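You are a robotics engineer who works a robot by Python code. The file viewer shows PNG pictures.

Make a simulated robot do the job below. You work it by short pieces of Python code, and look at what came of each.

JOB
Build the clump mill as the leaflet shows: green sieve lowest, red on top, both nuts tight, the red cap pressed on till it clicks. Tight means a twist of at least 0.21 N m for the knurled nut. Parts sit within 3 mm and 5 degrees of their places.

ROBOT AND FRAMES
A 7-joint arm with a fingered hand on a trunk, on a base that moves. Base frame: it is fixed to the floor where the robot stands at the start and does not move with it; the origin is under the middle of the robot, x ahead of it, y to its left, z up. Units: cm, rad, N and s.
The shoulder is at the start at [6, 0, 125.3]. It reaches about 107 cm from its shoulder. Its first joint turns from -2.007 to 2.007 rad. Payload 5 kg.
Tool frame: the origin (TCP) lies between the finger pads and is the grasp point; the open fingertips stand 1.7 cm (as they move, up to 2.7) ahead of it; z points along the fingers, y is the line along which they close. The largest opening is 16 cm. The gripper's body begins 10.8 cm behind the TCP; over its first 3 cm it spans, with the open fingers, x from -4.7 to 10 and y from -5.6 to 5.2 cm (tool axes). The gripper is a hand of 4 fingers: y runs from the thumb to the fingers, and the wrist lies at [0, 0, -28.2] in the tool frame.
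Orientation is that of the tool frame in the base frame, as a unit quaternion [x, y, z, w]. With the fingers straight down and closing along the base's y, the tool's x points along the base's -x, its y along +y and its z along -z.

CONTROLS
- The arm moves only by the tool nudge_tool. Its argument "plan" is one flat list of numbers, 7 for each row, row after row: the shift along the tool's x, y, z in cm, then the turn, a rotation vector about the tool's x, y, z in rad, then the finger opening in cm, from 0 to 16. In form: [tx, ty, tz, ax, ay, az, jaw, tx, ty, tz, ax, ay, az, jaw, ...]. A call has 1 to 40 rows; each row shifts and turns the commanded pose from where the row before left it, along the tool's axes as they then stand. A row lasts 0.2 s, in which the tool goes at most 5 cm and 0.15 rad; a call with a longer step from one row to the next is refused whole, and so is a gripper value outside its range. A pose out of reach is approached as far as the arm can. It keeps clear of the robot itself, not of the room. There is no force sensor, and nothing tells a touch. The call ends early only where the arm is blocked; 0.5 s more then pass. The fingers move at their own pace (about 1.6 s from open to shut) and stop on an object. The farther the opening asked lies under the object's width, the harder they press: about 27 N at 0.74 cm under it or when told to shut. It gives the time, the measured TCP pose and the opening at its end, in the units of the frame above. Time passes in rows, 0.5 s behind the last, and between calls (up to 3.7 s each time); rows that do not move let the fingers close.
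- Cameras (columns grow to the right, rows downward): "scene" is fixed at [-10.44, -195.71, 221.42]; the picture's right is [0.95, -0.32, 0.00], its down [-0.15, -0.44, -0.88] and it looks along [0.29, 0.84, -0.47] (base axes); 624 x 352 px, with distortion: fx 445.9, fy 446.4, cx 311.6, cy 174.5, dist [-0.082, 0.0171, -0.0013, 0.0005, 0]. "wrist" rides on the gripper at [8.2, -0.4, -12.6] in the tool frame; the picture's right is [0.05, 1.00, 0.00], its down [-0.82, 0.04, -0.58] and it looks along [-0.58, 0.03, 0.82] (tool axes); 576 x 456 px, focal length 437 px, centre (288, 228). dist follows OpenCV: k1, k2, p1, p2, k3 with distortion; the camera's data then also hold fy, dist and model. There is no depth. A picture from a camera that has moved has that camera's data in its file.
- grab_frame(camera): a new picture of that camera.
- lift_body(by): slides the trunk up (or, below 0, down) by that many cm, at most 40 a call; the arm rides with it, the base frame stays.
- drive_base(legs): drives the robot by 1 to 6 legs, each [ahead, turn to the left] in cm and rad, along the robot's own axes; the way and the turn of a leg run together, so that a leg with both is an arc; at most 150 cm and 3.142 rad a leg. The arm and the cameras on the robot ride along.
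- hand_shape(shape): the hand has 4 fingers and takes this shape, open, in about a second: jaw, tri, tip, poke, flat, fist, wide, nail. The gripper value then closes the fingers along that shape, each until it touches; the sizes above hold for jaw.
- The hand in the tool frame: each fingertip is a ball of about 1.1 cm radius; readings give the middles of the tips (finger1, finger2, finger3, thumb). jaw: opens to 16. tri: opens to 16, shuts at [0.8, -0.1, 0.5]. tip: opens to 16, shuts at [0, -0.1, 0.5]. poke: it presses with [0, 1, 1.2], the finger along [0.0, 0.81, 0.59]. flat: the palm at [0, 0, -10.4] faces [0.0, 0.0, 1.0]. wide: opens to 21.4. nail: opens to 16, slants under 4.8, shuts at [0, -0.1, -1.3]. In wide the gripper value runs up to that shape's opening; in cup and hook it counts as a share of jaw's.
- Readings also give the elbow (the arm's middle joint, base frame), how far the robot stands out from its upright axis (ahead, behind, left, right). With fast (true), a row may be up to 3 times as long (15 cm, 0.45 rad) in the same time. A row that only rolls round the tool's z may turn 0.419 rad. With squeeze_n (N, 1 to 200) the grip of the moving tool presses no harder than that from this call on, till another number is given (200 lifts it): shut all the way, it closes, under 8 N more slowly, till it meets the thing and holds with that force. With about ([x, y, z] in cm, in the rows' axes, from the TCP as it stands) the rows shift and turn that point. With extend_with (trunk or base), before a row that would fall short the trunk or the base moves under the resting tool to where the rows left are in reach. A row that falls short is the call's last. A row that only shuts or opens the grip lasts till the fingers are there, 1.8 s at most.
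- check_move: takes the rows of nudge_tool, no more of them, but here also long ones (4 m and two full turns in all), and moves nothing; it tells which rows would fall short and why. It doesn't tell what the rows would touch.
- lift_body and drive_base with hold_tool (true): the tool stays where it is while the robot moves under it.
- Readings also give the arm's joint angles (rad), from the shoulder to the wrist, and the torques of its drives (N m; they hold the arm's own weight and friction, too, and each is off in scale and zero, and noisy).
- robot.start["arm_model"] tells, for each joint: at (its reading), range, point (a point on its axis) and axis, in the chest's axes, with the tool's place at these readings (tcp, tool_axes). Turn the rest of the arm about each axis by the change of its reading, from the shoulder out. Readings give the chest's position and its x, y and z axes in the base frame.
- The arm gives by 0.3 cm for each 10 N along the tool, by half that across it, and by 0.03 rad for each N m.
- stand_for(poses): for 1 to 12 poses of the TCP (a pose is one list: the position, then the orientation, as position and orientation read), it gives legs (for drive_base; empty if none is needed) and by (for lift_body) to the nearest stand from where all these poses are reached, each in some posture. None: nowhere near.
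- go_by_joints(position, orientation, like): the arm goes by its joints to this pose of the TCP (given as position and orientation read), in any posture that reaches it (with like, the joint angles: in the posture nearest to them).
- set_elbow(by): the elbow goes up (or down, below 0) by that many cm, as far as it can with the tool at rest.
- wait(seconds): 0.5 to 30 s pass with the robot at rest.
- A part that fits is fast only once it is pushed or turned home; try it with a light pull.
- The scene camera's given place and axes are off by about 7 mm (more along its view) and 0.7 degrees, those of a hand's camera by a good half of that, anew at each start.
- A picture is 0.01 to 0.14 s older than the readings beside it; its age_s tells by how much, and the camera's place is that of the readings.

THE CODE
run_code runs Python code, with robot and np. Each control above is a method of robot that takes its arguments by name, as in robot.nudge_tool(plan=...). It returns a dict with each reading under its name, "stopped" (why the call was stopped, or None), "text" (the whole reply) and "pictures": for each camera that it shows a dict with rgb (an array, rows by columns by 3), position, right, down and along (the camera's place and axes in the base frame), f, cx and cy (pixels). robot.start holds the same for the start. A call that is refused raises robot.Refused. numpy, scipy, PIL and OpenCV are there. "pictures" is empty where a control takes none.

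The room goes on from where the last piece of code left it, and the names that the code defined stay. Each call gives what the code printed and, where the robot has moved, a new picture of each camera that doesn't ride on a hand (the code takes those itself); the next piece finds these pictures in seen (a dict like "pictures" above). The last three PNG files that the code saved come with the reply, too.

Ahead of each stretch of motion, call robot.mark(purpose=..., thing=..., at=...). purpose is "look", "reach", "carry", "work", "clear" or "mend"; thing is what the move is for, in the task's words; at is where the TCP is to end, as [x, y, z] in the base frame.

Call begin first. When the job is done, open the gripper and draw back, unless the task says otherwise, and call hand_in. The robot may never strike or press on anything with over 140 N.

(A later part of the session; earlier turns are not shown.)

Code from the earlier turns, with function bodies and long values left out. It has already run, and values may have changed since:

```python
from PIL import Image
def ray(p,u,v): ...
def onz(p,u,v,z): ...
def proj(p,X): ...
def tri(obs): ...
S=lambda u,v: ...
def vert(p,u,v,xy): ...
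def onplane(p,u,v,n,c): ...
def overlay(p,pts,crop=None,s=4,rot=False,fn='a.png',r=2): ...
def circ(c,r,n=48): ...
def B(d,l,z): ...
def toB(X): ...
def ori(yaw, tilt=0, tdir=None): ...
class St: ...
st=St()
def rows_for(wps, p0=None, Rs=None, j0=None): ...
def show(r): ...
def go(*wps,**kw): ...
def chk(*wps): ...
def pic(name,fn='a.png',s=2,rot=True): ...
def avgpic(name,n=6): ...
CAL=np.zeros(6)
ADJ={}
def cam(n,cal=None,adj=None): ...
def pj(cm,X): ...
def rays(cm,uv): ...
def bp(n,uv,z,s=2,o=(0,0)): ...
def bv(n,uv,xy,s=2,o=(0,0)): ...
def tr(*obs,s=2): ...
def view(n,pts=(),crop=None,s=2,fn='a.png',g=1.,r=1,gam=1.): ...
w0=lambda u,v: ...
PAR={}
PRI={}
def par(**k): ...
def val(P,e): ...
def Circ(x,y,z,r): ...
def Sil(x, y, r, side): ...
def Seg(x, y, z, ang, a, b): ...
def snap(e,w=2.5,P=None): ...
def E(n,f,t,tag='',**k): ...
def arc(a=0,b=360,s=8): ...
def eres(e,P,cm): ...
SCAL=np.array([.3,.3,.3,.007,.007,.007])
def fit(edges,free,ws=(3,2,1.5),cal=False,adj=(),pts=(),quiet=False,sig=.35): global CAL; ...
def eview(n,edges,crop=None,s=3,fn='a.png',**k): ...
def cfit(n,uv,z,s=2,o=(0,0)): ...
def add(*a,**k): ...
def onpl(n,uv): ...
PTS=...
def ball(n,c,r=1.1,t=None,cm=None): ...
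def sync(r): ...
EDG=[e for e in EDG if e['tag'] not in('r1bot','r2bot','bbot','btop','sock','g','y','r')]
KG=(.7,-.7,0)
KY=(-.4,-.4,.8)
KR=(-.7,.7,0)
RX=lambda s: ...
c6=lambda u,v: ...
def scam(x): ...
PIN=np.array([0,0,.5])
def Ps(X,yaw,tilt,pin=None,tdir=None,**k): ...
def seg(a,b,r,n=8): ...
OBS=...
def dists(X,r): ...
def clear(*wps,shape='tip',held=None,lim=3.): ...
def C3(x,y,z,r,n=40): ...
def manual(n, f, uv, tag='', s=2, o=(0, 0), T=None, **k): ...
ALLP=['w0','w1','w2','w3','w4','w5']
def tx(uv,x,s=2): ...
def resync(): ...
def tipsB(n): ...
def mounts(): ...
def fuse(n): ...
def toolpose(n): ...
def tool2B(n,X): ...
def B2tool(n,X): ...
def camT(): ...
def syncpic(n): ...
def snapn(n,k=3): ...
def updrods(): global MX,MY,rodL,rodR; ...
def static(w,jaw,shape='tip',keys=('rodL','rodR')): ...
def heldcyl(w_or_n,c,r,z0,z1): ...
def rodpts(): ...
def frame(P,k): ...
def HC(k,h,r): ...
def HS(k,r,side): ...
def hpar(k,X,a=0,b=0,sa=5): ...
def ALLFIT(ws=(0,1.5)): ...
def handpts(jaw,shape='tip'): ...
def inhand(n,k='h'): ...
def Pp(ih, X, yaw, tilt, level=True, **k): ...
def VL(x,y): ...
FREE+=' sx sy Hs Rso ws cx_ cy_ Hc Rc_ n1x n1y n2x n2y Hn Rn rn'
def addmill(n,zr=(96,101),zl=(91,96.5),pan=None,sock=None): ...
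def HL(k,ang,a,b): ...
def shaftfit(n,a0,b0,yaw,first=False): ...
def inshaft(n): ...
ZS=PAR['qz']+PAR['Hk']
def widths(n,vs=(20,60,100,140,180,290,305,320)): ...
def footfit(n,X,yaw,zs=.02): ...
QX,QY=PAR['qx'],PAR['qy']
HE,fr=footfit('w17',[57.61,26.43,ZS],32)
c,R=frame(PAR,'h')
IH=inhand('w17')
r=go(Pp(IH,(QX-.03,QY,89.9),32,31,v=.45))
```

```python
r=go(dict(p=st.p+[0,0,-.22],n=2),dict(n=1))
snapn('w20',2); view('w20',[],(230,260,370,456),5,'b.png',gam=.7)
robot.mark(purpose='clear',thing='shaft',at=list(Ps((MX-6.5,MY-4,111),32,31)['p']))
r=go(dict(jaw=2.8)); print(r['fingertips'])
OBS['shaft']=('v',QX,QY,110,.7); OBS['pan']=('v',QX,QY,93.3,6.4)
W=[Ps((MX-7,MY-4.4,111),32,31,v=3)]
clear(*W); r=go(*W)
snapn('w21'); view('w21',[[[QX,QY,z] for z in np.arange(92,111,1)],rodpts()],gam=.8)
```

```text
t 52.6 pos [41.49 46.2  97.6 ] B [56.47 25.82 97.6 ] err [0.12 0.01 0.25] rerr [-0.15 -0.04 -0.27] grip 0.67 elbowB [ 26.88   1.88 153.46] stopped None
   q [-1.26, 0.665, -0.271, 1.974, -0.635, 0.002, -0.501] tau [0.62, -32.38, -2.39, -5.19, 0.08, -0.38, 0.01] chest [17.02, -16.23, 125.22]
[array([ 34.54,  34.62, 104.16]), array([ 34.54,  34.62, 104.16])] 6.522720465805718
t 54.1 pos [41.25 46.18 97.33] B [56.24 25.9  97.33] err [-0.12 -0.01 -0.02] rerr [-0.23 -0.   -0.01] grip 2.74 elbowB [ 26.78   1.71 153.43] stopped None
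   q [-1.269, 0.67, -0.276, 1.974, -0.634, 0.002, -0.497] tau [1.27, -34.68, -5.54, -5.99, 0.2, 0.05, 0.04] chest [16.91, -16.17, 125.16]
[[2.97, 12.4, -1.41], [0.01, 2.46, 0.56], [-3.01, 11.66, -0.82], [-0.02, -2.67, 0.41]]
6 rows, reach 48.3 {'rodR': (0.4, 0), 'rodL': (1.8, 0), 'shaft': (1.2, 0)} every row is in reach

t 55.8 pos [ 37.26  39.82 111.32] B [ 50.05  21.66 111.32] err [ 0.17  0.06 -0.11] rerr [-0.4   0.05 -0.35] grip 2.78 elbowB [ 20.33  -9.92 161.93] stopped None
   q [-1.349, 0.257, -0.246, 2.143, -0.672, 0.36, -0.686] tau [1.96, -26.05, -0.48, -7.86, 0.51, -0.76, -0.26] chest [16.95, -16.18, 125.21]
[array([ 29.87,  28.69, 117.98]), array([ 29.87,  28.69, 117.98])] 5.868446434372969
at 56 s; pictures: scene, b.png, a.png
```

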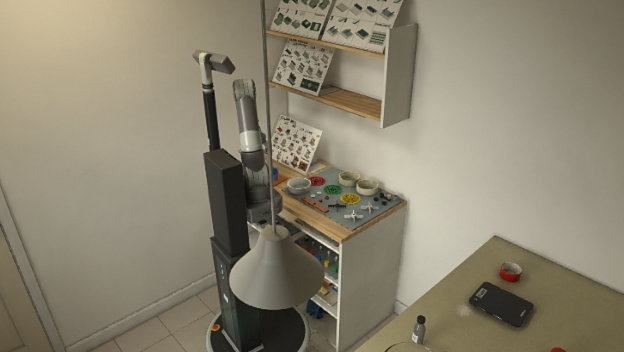

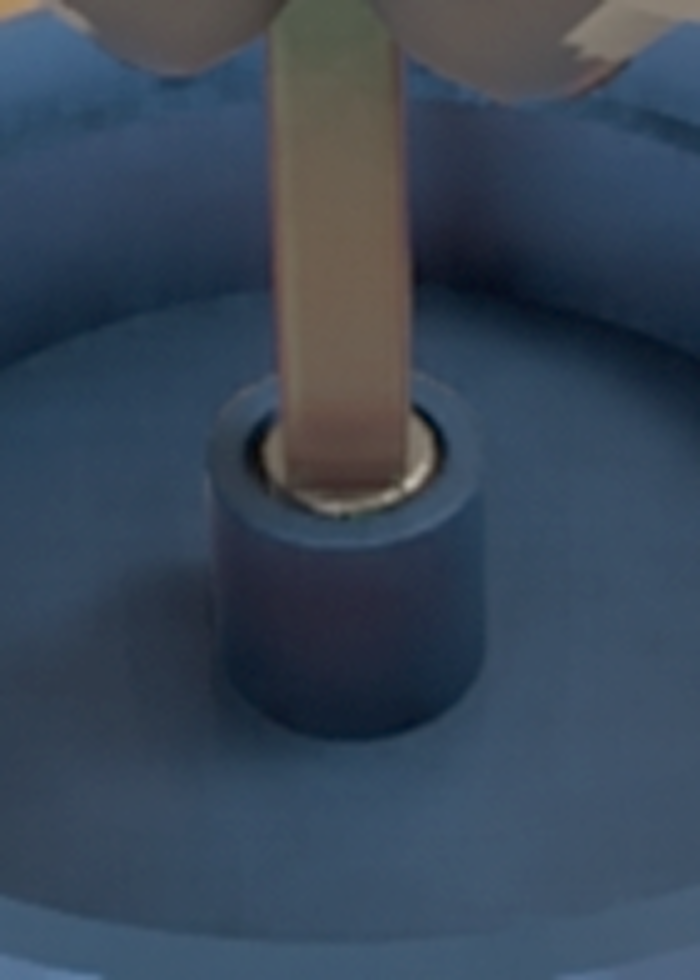

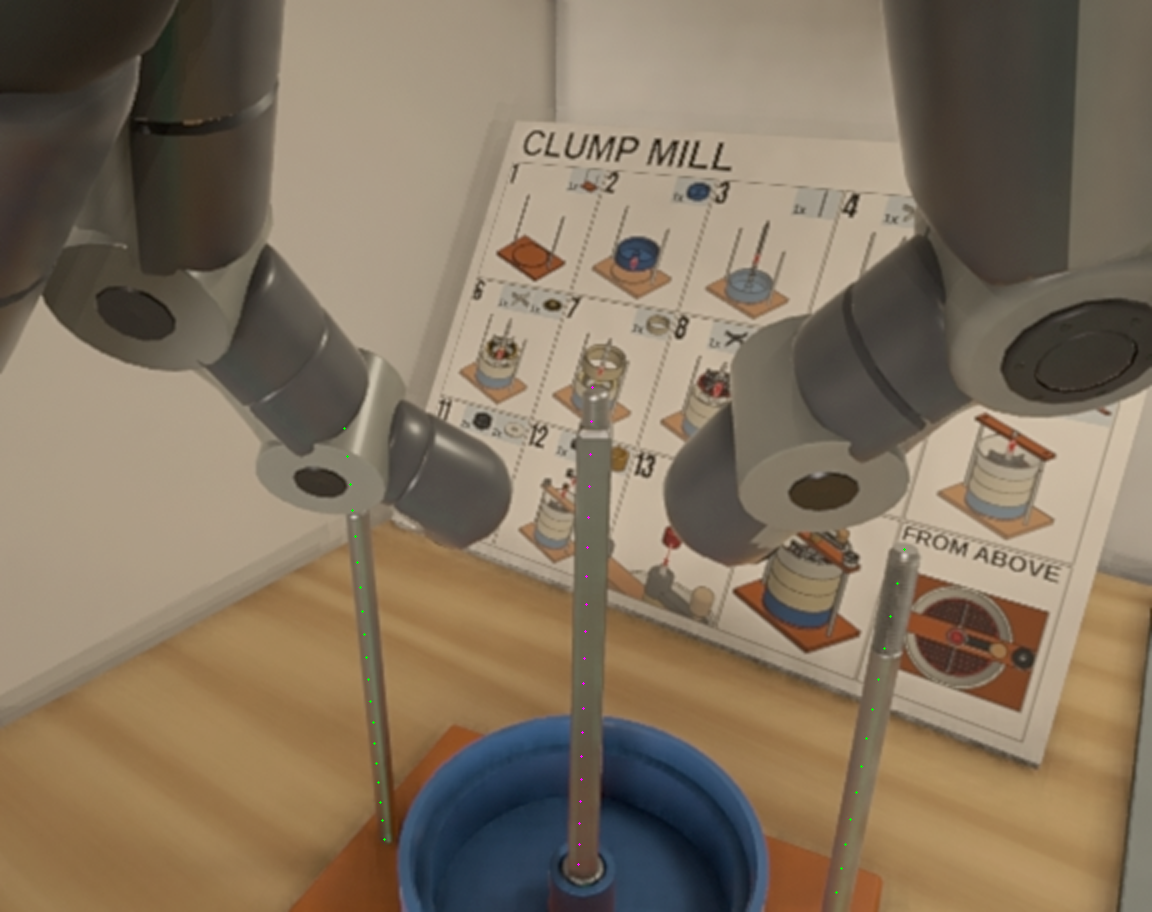

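```python
es=addmill('w21',(95.5,103.5),(92,103.5),np.r_[arc(-55,20,5),arc(45,125,5)],arc(150,270,15))
add('w21',Circ(*RX(1),'zrod','rrod'),arc(-20,90,20),'rodtop')
ALLP.append('w21'); fit(es,'',ws=(5,3),adj=['w21'],quiet=True); ALLFIT((2,1.5)); print(ADJ['w21'][:3])
QX,QY=PAR['qx'],PAR['qy']
view('w21',[],(270,180,325,240),14,'b.png',gam=.8)
print(bv('w21',(597,386),(QX,QY)),bv('w21',(594,437),(QX-.42,QY-.26)))
GX,GY=PAR['gx'],PAR['gy']
W=[Ps((53,8,111.5),24,31,jaw=4),Ps((GX-2.5,GY-.5,107.5),13,31,jaw=4.6)]
clear(*W)
robot.mark(purpose='reach',thing='green sieve',at=list(Ps((GX,GY,90.4),13,31)['p']))
r=go(*W)
r=robot.lift_body(by=-13); st.p=st.p+[0,0,-13]; show(r)
snapn('w22'); view('w22',[C3('gx','gy','zm+ts','Rs'),C3('gx','gy','zm+Hh','Rh',20),C3('rx','ry','zm+ts','Rs'),C3('r1x','r1y','zm+Hr','Rr')],gam=.8)
```

```text
CAL [-0.17  0.27 -0.68] [ 0.08 -0.23  0.55] {'zm': 89.0, 'zp': 89.16, 'zr': 89.86, 'zrod': 107.18, 'mx': 57.1, 'my': 26.21, 'ma': -80.66, 'hs': 8.6}
[ 0.02 -0.04 -0.12]
[ 57.17  26.13 110.1 ] [ 56.73  25.9  108.8 ]
11 rows, reach 45.4 {} every row is in reach

t 58.5 pos [ 72.28  17.54 108.18] B [ 73.28 -12.74 108.18] err [-0.01 -0.16  0.25] rerr [-0.32  0.25  0.08] grip 4.39 elbowB [ 31.97 -20.28 160.48] stopped None
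   q [-0.211, 0.349, 0.049, 2.108, 0.131, 0.178, -1.869] tau [-0.65, -29.26, -0.23, -7.75, 0.29, -0.99, 0.03] chest [16.86, -16.26, 125.29]
t 60.7 pos [72.27 17.64 95.16] B [ 73.31 -12.64  95.16] err [-0.02 -0.06  0.23] rerr [-0.28  0.14  0.07] grip 4.41 elbowB [ 31.96 -20.09 147.08] stopped None
   q [-0.237, 0.347, 0.021, 2.112, 0.183, 0.175, -1.915] tau [0.15, -28.58, -0.1, -7.57, 0.31, -0.95, 0.07] chest [16.84, -16.25, 112.37]
[array([ 61.82,   9.22, 101.7 ]), array([ 61.82,   9.22, 101.7 ])] 2.726586612654321
at 61 s; pictures: scene, b.png, a.png
```

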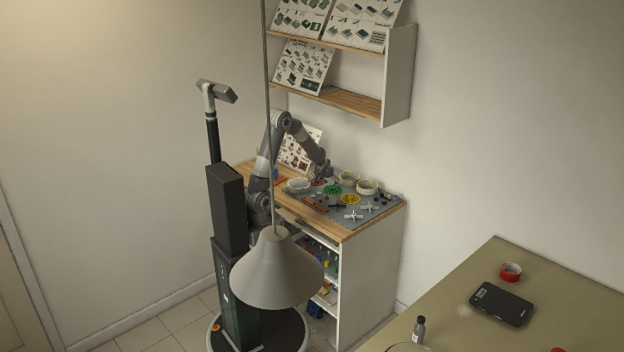

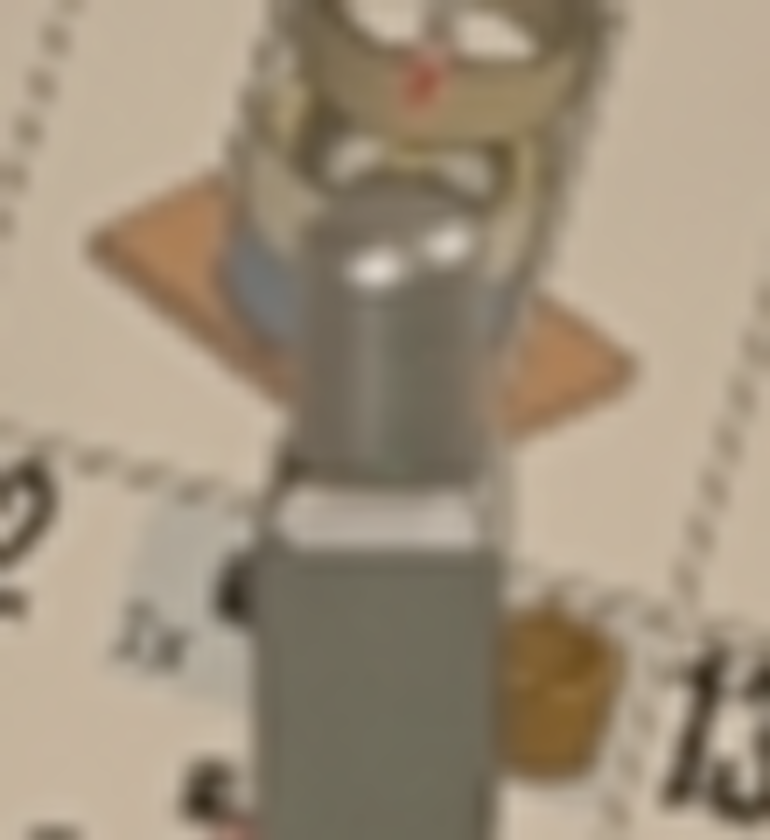

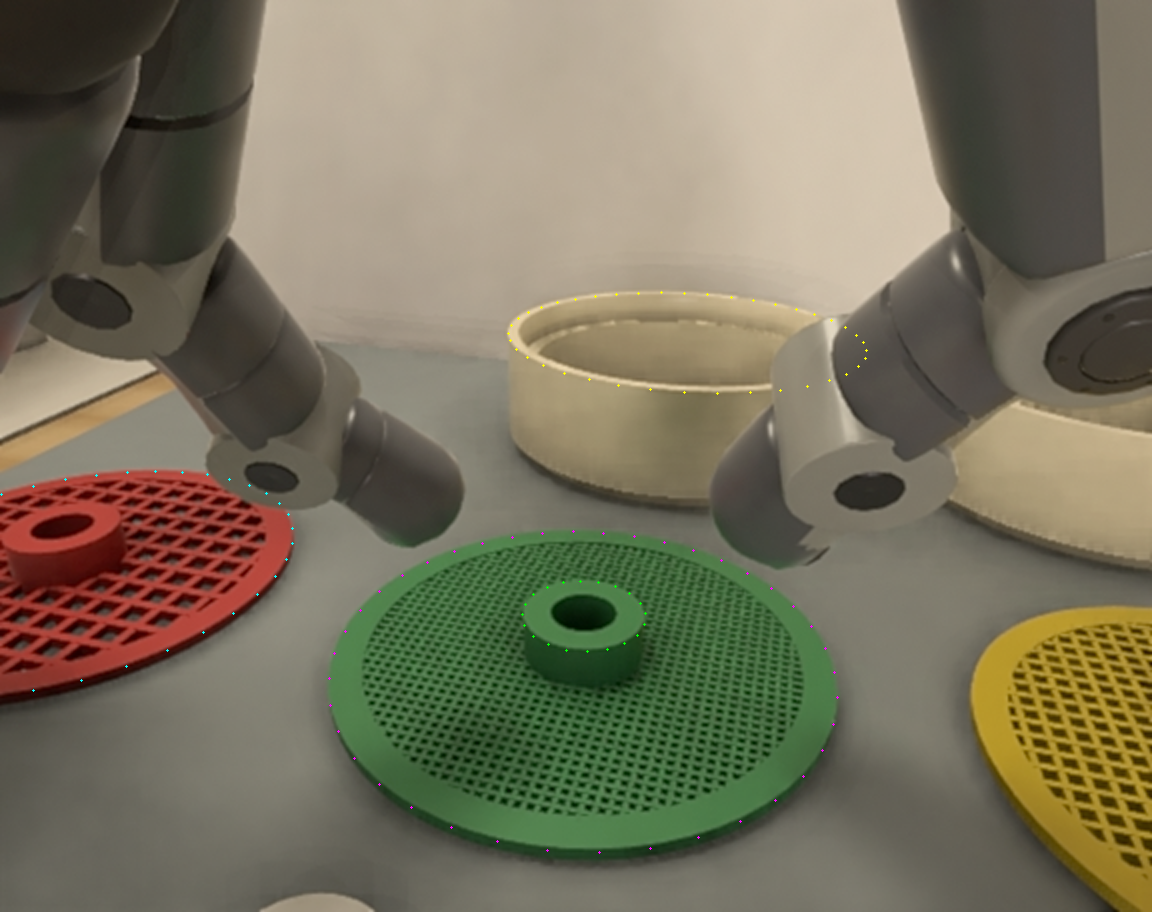

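```python
n0=len(EDG)
add('w22',Circ('gx','gy','zm+ts','Rs'),arc(-70,95,6),'g',key=KG); add('w22',Circ('gx','gy','zm','Rs'),arc(130,255,6),'g',key=KG)
add('w22',Circ('gx','gy','zm+Hh','rh'),arc(0,340,20),'hole',key=(.5,.7,.5)); add('w22',Circ('gx','gy','zm+Hh','Rh'),arc(130,255,12),'hub',key=(-.5,-.7,-.5))
add('w22',Circ('rx','ry','zm+ts','Rs'),arc(-50,0,6),'r',key=KR); add('w22',Circ('rx','ry','zm','Rs'),arc(180,270,6),'r',key=KR); add('w22',Circ('rx','ry','zm+Hh','rh'),arc(0,340,20),'hole')
add('w22',Circ('yx','yy','zm+ts','Rs'),arc(20,60,6),'y',key=KY); add('w22',Circ('yx','yy','zm','Rs'),arc(90,140,6),'y',key=KY)
add('w22',Circ('r1x','r1y','zm+Hr','Rr'),arc(-20,80,6),'r1top'); add('w22',Circ('r1x','r1y','zm+hf','Rr'),arc(110,180,6),'r1bot',key=(-.6,-.6,-.4))
ALLP.append('w22'); fit(EDG[n0:],'',ws=(4,2),adj=['w22'],quiet=True)
for z in(93,93.5): print(z,cfit('w1',[(318,670),(200,529),(100,556),(270,790),(120,843),(20,825)],z),cfit('w3',[(937,570),(960,475),(1020,441),(1010,680),(1140,742)],z),cfit('w4',[(833,650),(870,545),(960,510),(900,770),(1060,845)],z))
ALLFIT((2,1.5)); print({k:round(PAR[k],2) for k in 'gx gy Hh ts Rh rh Rs Hr hf r1x r1y'.split()},ADJ['w22'][:3])
view('w4',[],(400,240,576,440),5,'a.png',gam=1.)
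```

```text
93 [61.58  1.54  7.11] [61.6   2.22  7.18] [61.84  2.27  6.87]
93.5 [61.4   1.28  7.01] [61.32  2.54  7.07] [61.56  2.45  6.77]
CAL [-0.2   0.28 -0.67] [ 0.08 -0.21  0.57] {'zm': 88.94, 'zp': 89.16, 'zr': 89.85, 'zrod': 107.17, 'mx': 57.08, 'my': 26.23, 'ma': -80.68, 'hs': 8.59}
{'gx': 76.09, 'gy': -12.03, 'Hh': 1.26, 'ts': 0.24, 'Rh': 1.42, 'rh': 0.71, 'Rs': 5.8, 'Hr': 4.0, 'hf': 0.41, 'r1x': 90.61, 'r1y': -11.86} [-0.01  0.02  0.01]
at 61 s; pictures: a.png
```

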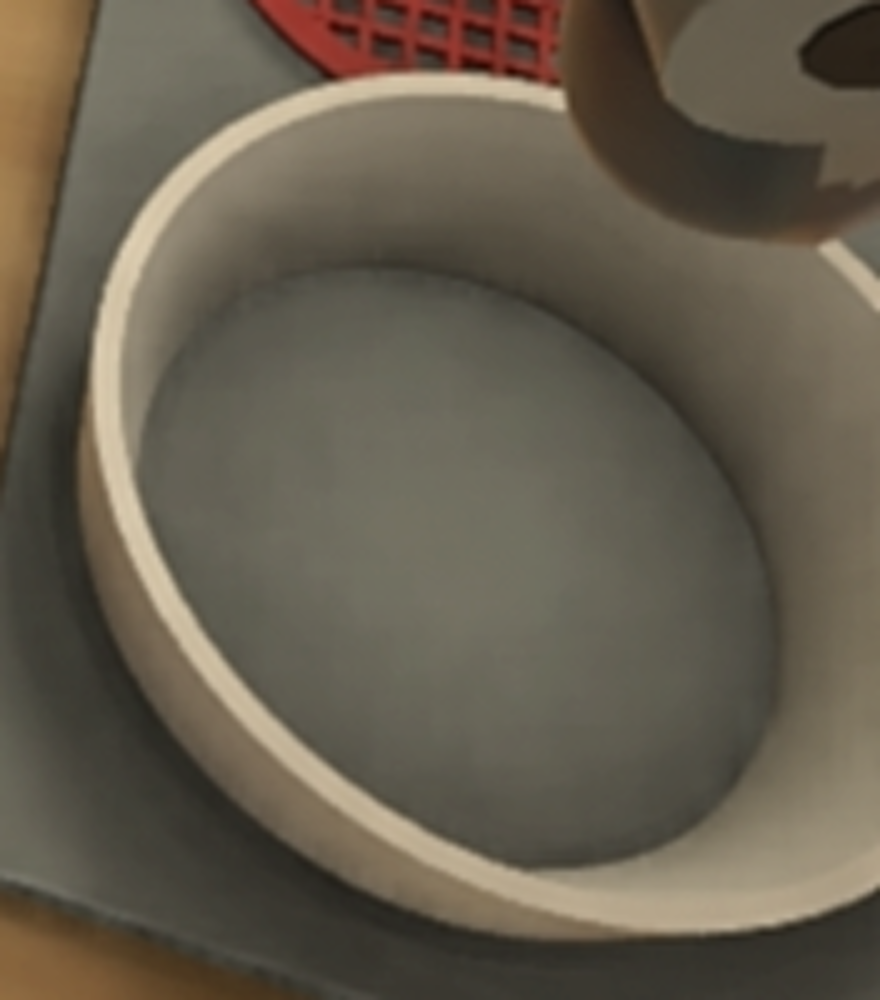

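```python
par(ox=61.6,oy=2.3,Ro2=6.95,Ho=3.9,Roi=5.3,to=.4)
n0=len(EDG); KW=(-.6,-.6,-.5)
add('w1',Circ('ox','oy','zm+Ho','Ro2'),arc(-110,10,6),'ot',key=KW); add('w3',Circ('ox','oy','zm+Ho','Ro2'),arc(30,70,6),'ot',key=KW); add('w4',Circ('ox','oy','zm+Ho','Ro2'),arc(0,200,6),'ot',key=KW)
add('w3',Circ('ox','oy','zm+Ho','Ro2'),arc(100,190,6),'ot',key=KW)
add('w4',Circ('ox','oy','zm','Roi'),arc(-120,40,8),'ob',key=(.7,.6,.3)); add('w1',Circ('ox','oy','zm','Roi'),arc(10,200,8),'ob',key=(.7,.6,.3))
add('w4',Circ('ox','oy','zm+Ho','Ro2-to'),arc(10,110,6),'oi',key=(.6,.6,.5))
print(cfit('w4',[(140,470),(200,330),(370,266),(600,335),(775,600),(700,815),(560,868)],PAR['zm'],5,(400,240)))
fit(EDG[n0:],'ox oy Ro2 Ho Roi to',ws=(6,4,2,1.5)); FREE+=' ox oy Ro2 Ho Roi to'
eview('w4',EDG,(400,240,576,440),4,'a.png')
OBS['hopper']=('v',PAR['ox'],PAR['oy'],PAR['zm']+PAR['Ho'],PAR['Ro2'])
GX,GY=PAR['gx'],PAR['gy']
for yw in(6,9,13): print(yw,static(Ps((GX,GY,90.35),yw,31),4,keys=('hopper','mat')))
print('now',static(dict(p=st.p,R=st.R),4.4,keys=('hopper',)))
```

```text
[61.84  1.97  5.32]
ox=61.826(0.01) oy=2.045(0.01) Ro2=7.004(0.01) Ho=4.068(0.02) Roi=5.468(0.01) to=0.443(0.01)
w1/ot:21/21,0.20 w3/ot:7/7,0.32 w4/ot:33/34,0.26 w3/ot:13/16,0.17 w4/ob:20/21,0.28 w1/ob:18/24,0.45 w4/oi:17/17,0.05
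6 {'hopper': 1.28, 'mat': -0.62}
9 {'hopper': 0.94, 'mat': -0.62}
13 {'hopper': 0.4, 'mat': -0.62}
now {'hopper': 0.25}
at 61 s; pictures: a.png
```

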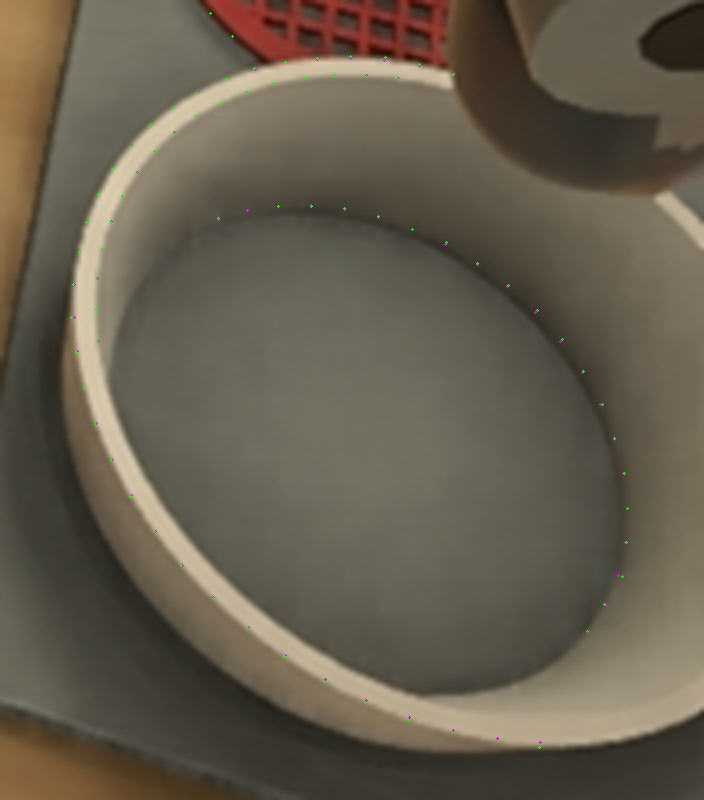

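```python
syncpic('w22')
r=go(Ps((GX-.2,GY,93.6),11,31,v=2,blend=.5),Ps((GX,GY,90.38),11,31,jaw=3.9,v=1.1)); print(r['fingertips'])
snapn('w23')
def addsieve(n,k,key,yaw,far=True):
    n0=len(EDG); x,y=k+'x',k+'y'
    add(n,Circ(x,y,'zm','Rs'),arc(yaw+115,yaw+245,6),k,key=key); add(n,Circ(x,y,'zm+ts','Rs'),arc(yaw-14,yaw+14,4),k,key=key)
    add(n,Circ(x,y,'zm+Hh','rh'),arc(0,340,20),'hole',key=(.5,.6,.5)); add(n,Circ(x,y,'zm+Hh','Rh'),arc(yaw+120,yaw+240,12),'hub',key=(-.5,-.6,-.5))
    return EDG[n0:]
es=addsieve('w23','g',KG,11); fit(es,'',ws=(6,3,1.5),adj=['w23']); ALLP.append('w23')
print('pinch',tool2B('w23',PIN),'tips',tipsB('w23'),GX,GY,ADJ['w23'][:3]); eview('w23',es,None,2,'a.png',gam=.8)
```

```text
t 62.1 pos [74.55 19.1  91.15] B [ 75.98 -12.21  91.15] err [ 0.18 -0.06  0.34] rerr [-0.32 -0.69  0.01] grip 3.94 elbowB [ 35.56 -18.63 144.89] stopped None
   q [-0.288, 0.473, -0.017, 2.051, 0.192, 0.084, -1.831] tau [-0.79, -24.92, -0.53, -4.76, 0.29, 0.25, 0.14] chest [16.78, -16.2, 112.4]
[[2.96, 12.58, -1.49], [-0.01, 2.88, 0.61], [-3.01, 12.21, -1.21], [-0.05, -3.09, 0.3]]
[array([63.52, 11.1 , 97.71]), array([63.52, 11.1 , 97.71])] 5.540690738710201

w23/g:20/22,0.17 w23/g:8/8,0.11 w23/hole:18/18,0.31 w23/hub:11/11,0.19
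pinch [ 76.14 -12.13  90.72] tips [[ 70.24  -0.46  90.75]
 [ 75.66  -9.29  90.6 ]
 [ 75.46   0.21  93.62]
 [ 76.67 -15.17  90.95]] 76.09221679499709 -12.02923215556195 [-0.    0.03 -0.02]
at 62 s; pictures: scene, a.png
```

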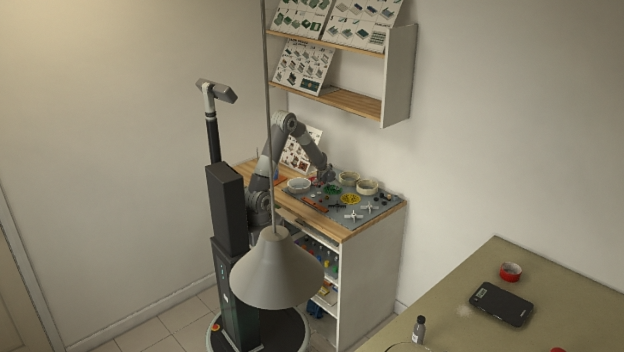

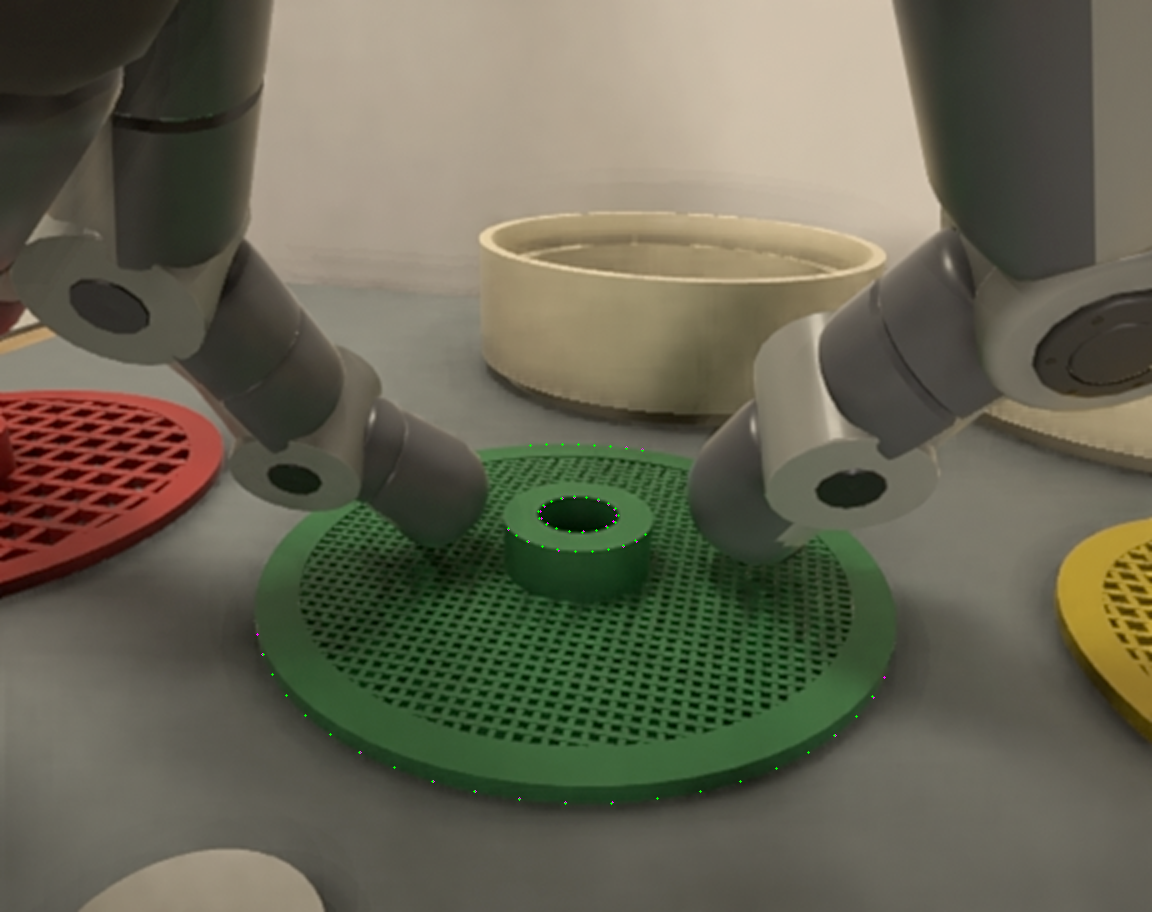

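```python
T=tipsB('w23'); avgpic('w23b',8); fuse('w23b'); ADJ['w23b']=ADJ['w23']
feet=[circ([c[0],c[1],PAR['zm']+PAR['ts']],.25,8) for c in T[[1,3]]]
view('w23b',[np.concatenate(feet),np.concatenate([ball('w23',c,r_) for c,r_ in zip(T[[1,3]],(1.1,1.25))])],(160,190,430,320),4,'a.png',gam=.6)
im=Image.fromarray(seen['scene']['rgb']); im.crop((285,155,365,215)).resize((960,720),Image.BICUBIC).save('b.png')
```

```text
[array([63.52, 11.1 , 97.71]), array([63.52, 11.1 , 97.71])] 7.373068449480182
at 62 s; pictures: a.png, b.png
```

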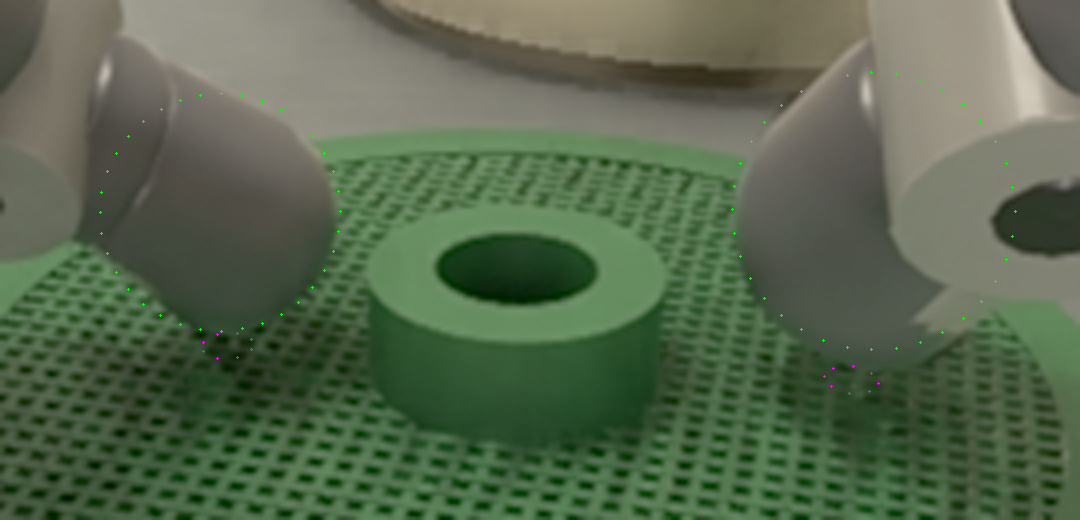

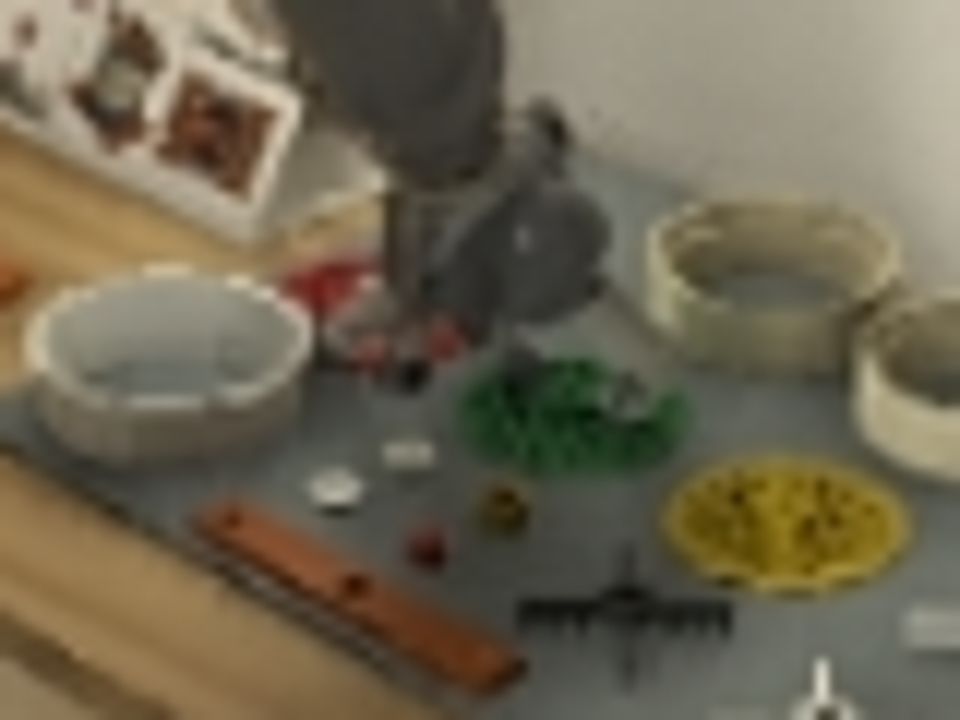

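```python
r=go(dict(p=st.p+B(0,.15,.17),n=1),dict(jaw=0,n=1),squeeze_n=10); print(r['fingertips'])
snapn('w24'); print('pinch',tool2B('w24',PIN),tipsB('w24'))
view('w24',[C3('gx','gy','zm+ts','Rs'),C3('gx','gy','zm+Hh','Rh',20)],None,2,'a.png',gam=.7)
```

```text
t 63.0 pos [74.38 19.15 91.19] B [ 75.85 -12.1   91.19] err [ 0.07 -0.15  0.21] rerr [-0.32 -0.69  0.01] grip 2.41 elbowB [ 35.78 -18.68 144.99] stopped None
   q [-0.295, 0.471, -0.023, 2.049, 0.19, 0.087, -1.829] tau [-0.05, -26.28, 0.17, -4.82, 0.29, 0.25, 0.05] chest [16.79, -16.21, 112.38]
[[2.96, 12.58, -1.49], [-0.01, 2.2, 0.66], [-3.01, 12.53, -1.47], [0.01, -2.74, 0.44]]
[array([63.63, 11.16, 97.86]), array([63.63, 11.16, 97.86])] 10.262638838125406
pinch [ 76.18 -12.06  90.85] [[ 70.28  -0.39  90.87]
 [ 75.85  -9.88  90.69]
 [ 75.3    0.57  93.96]
 [ 76.66 -14.76  90.92]]
at 63 s; pictures: scene, a.png
```

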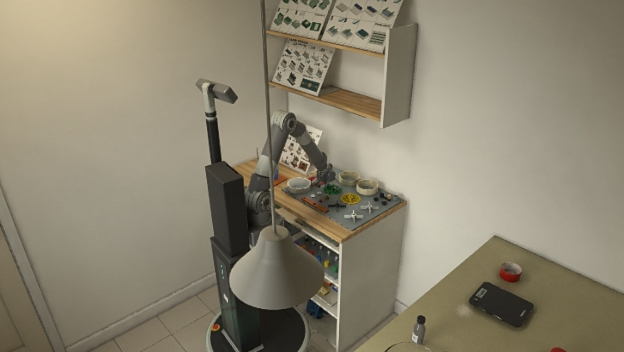

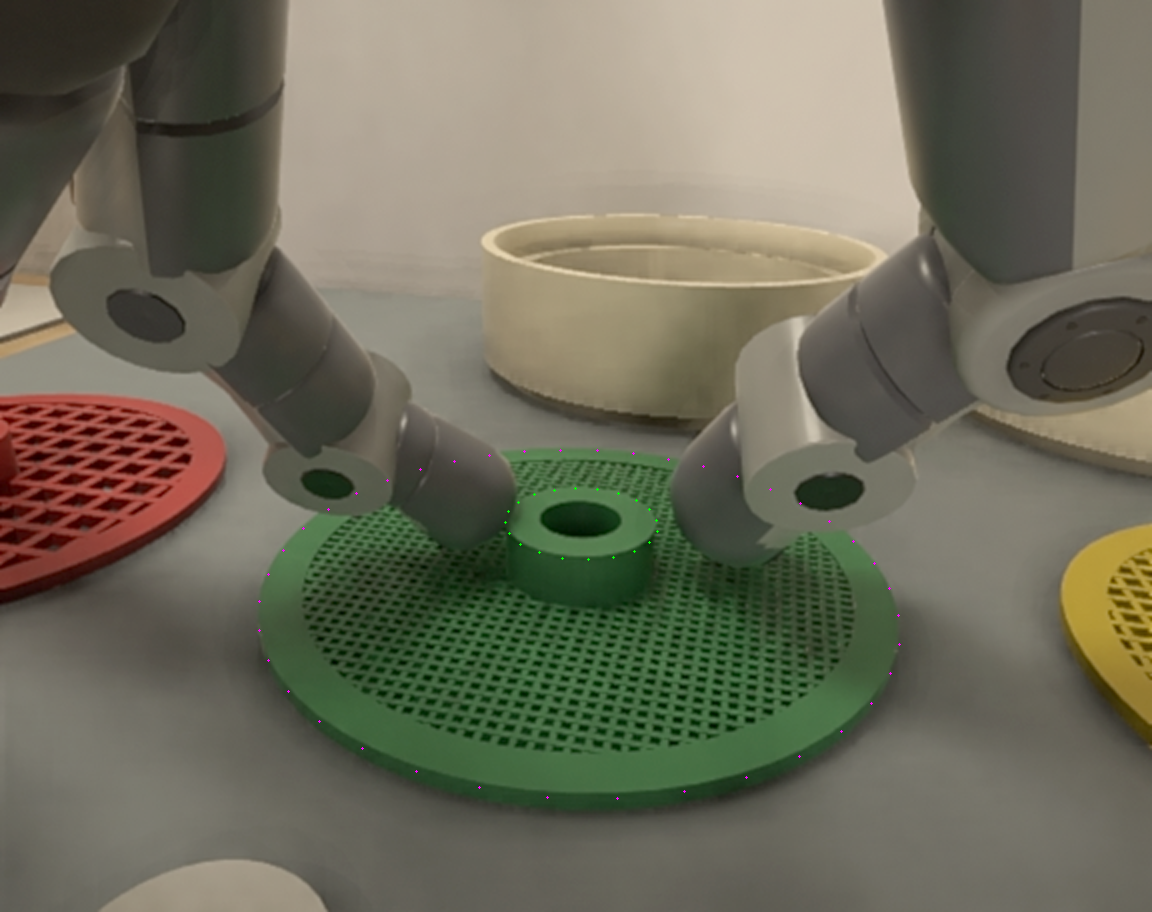

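```python
snapn('w25',4); view('w25',[],(160,190,430,320),4,'a.png',gam=.6)
print(robot.check_move(plan=[0,0,0,0,0,0,0])['text'])
view('w25',[],None,2,'b.png',gam=.7)
```

```text
[array([63.63, 11.16, 97.86]), array([63.63, 11.16, 97.86])] 6.636681946474984
every row is in reach
fingertips at the last pose, as now bent (base frame): [[64.5, 27.7, 90.7], [73.3, 21.4, 90.4], [68.8, 30.6, 93.8], [76.0, 17.2, 90.6]]
at 63 s; pictures: scene, a.png, b.png
```

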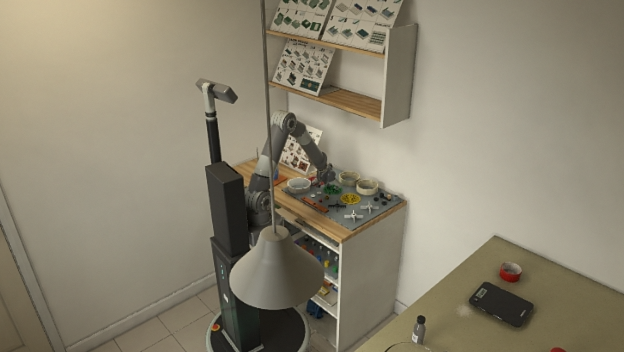

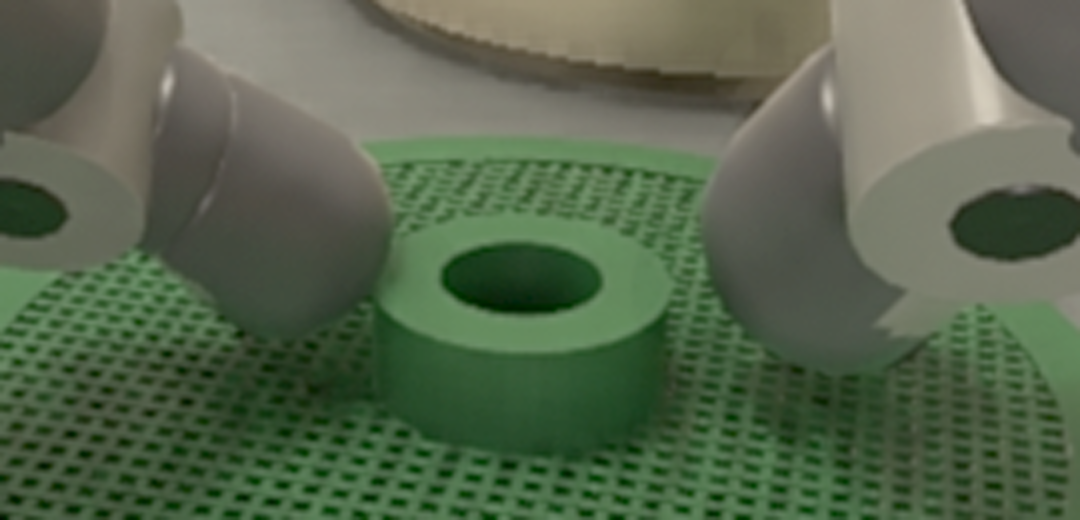

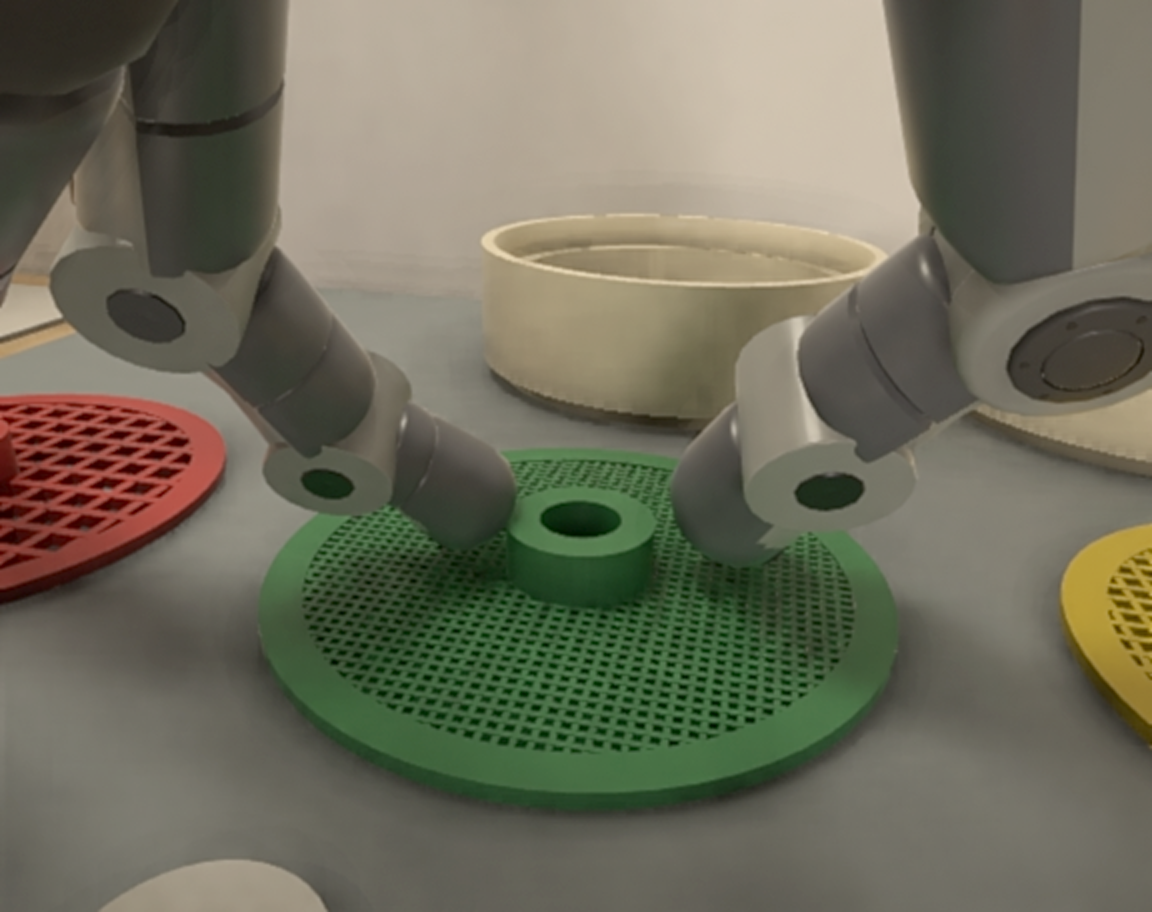

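```python
SCAL[:]=[.6,.6,1.5,.01,.01,.01]
for k in list(PRI):
    if PRI[k][1]>=.3 and k in FREE.split(): PRI[k]=(PAR[k],max(PRI[k][1],3.))
import time; t0=time.time()
fit(EDG,FREE,ws=(0,),cal=True,adj=ALLP,pts=PTS,quiet=True); print(time.time()-t0)
print(CAL[:3],np.degrees(CAL[3:]),{k:round(PAR[k],2) for k in 'zm zq zr zrod mx my gx gy sx sy Rr Rs hs'.split()})
for n in ALLP: print(n,ADJ[n][:3],np.degrees(ADJ[n][3:]))
ADJ['w25']=ADJ['w24']=np.zeros(6); print(tipsB('w24'))
```

```text
20.432101249694824
[-0.16  0.23 -0.69] [ 0.06 -0.24  0.56] {'zm': 89.01, 'zq': 89.36, 'zr': 89.88, 'zrod': 107.21, 'mx': 57.12, 'my': 26.22, 'gx': 76.1, 'gy': -12.04, 'sx': 94.77, 'sy': -44.6, 'Rr': 6.41, 'Rs': 5.8, 'hs': 8.6}
w0 [ 0.02  0.02 -0.01] [-0.02  0.    0.04]
w1 [ 0.02 -0.03  0.01] [ 0.    0.08 -0.05]
w2 [ 0.03 -0.03  0.02] [0.07 0.08 0.02]
w3 [ 0. -0. -0.] [0.17 0.03 0.05]
w4 [ 0.    0.   -0.01] [-0.    0.05  0.06]
w5 [ 0.03 -0.04  0.  ] [-0.19  0.09  0.07]
w6 [-0.04 -0.02 -0.04] [-0.13  0.03  0.09]
w8 [-0.02  0.    0.06] [ 0.06 -0.06 -0.02]
w9 [0.1  0.01 0.  ] [-0.03  0.07  0.03]
w10 [ 0.03 -0.01 -0.  ] [ 0.03 -0.05 -0.05]
w11 [0.01 0.06 0.02] [ 0.05 -0.   -0.  ]
w12 [-0.   -0.    0.05] [ 0.06 -0.08 -0.1 ]
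w13 [-0.04  0.05 -0.02] [-0.01  0.02 -0.16]
w15 [-0.12  0.01  0.02] [ 0.08 -0.08 -0.08]
w16 [-0.05 -0.01 -0.02] [-0.01 -0.01  0.  ]
w17 [ 0.   -0.    0.05] [ 0.03  0.03 -0.04]
w21 [ 0.02 -0.03 -0.11] [ 0.06 -0.21  0.05]
w22 [-0. -0.  0.] [-0.1   0.03  0.07]
w23 [-0.01  0.01 -0.03] [-0.11 -0.02  0.03]
[[ 70.28  -0.39  90.87]
 [ 75.85  -9.88  90.69]
 [ 75.3    0.57  93.96]
 [ 76.66 -14.76  90.92]]
at 63 s; pictures: none, as the robot has not moved
```

```python
r=go(dict(p=st.p+B(0,0,.1),n=3),squeeze_n=16); print(r['fingertips'])
snapn('w26',4); print('pinch',tool2B('w26',PIN),tipsB('w26'))
view('w26',[],(160,190,430,320),4,'a.png',gam=.6); view('w26',[C3('gx','gy','zm+ts','Rs')],None,2,'b.png',gam=.7)
```

```text
t 64.1 pos [74.33 19.24 91.35] B [ 75.84 -11.99  91.35] err [ 0.02 -0.06  0.27] rerr [-0.21 -0.28  0.06] grip 2.18 elbowB [ 35.62 -18.68 145.08] stopped None
   q [-0.288, 0.471, -0.016, 2.047, 0.188, 0.091, -1.831] tau [0.8, -28.06, -0.46, -6.06, 0.29, -0.21, 0.02] chest [16.81, -16.18, 112.38]
[[2.99, 11.67, -0.93], [0.05, 2.21, 0.66], [-3.01, 11.83, -0.91], [0.0, -2.07, 0.47]]
[array([63.48, 11.34, 97.66]), array([63.48, 11.34, 97.66])] 8.51003340237167
pinch [ 76.12 -11.87  90.81] [[ 70.64  -1.06  90.41]
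 [ 75.74  -9.7   90.63]
 [ 75.65   0.11  93.49]
 [ 76.51 -13.91  90.85]]
at 64 s; pictures: scene, a.png, b.png
```

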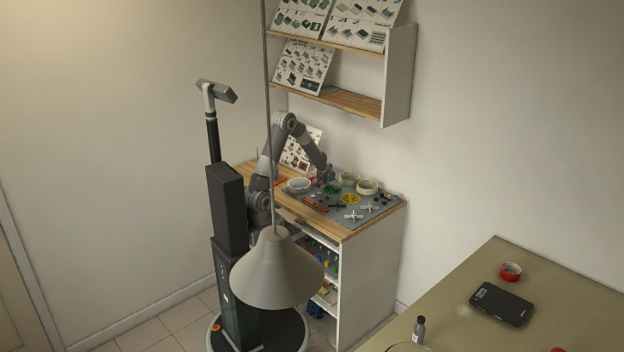

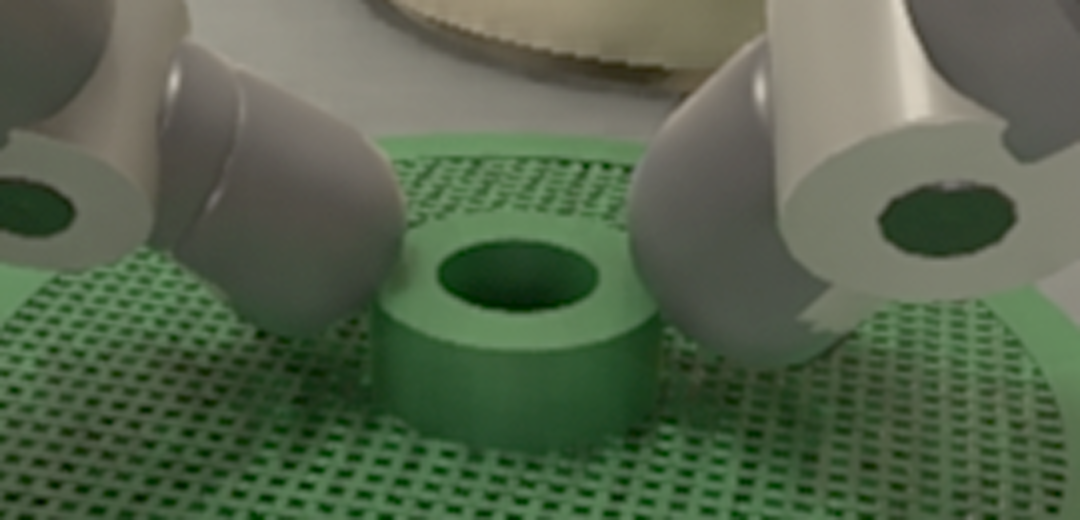

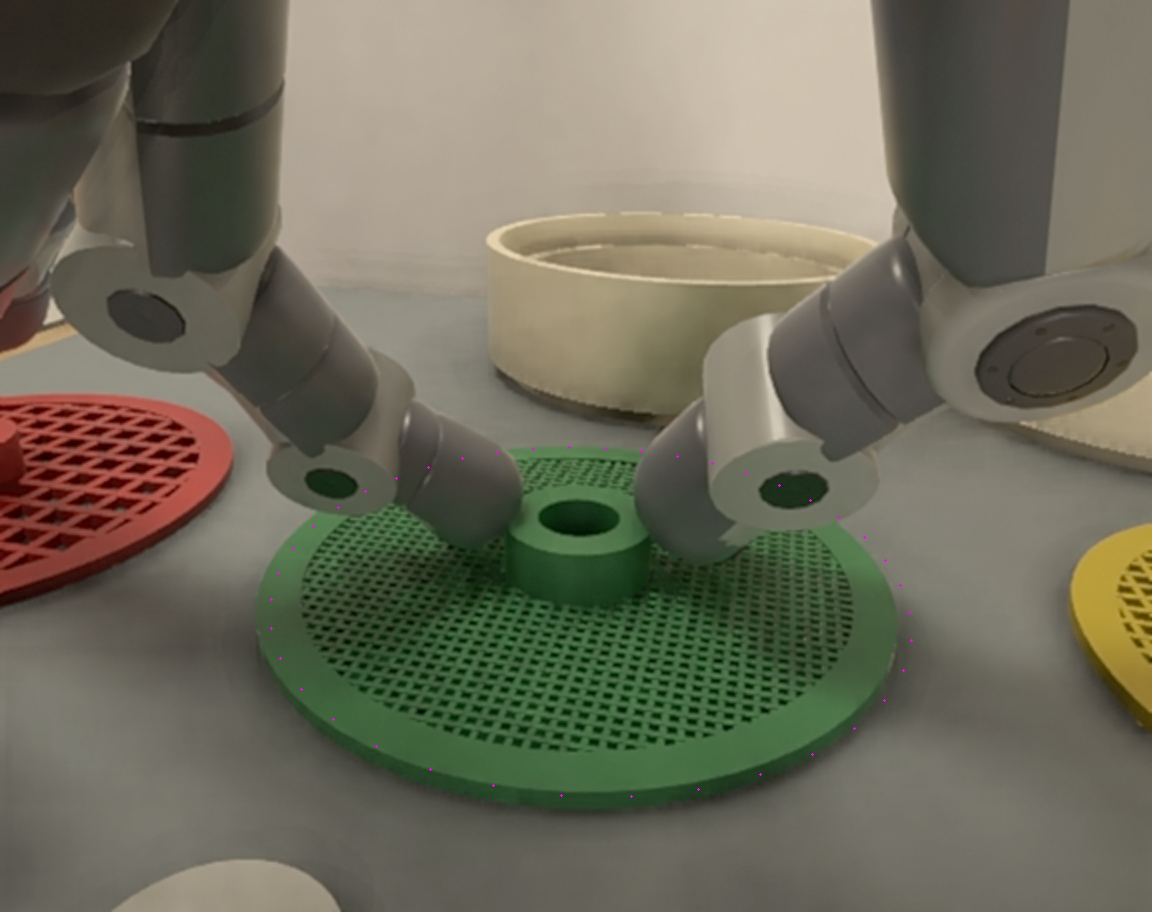

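```python
robot.mark(purpose='carry',thing='green sieve',at=list(Ps((QX,QY,93.8),34,31)['p']))
r=go(dict(p=st.p+B(0,0,1.8),v=.5)); print(r['fingertips'])
snapn('w27',4); print('pinch',tool2B('w27',PIN))
view('w27',[],None,2,'b.png',gam=.7)
```

```text
t 65.4 pos [74.34 19.22 92.94] B [ 75.84 -12.02  92.94] err [ 0.03 -0.08  0.06] rerr [-0.04  0.    0.03] grip 0.34 elbowB [ 34.52 -18.43 145.72] stopped None
   q [-0.298, 0.438, -0.03, 2.044, 0.171, 0.14, -1.831] tau [-0.59, -31.94, -0.49, -7.36, 0.1, -0.93, 0.03] chest [16.91, -16.07, 112.31]
[[2.94, 12.43, -1.5], [0.0, 1.22, 0.64], [-2.96, 12.57, -1.44], [0.05, -1.47, 0.4]]
[array([63.45, 11.29, 99.49]), array([63.45, 11.29, 99.49])] 9.506397467917479
pinch [ 76.09 -11.91  92.49]
at 65 s; pictures: scene, b.png
```

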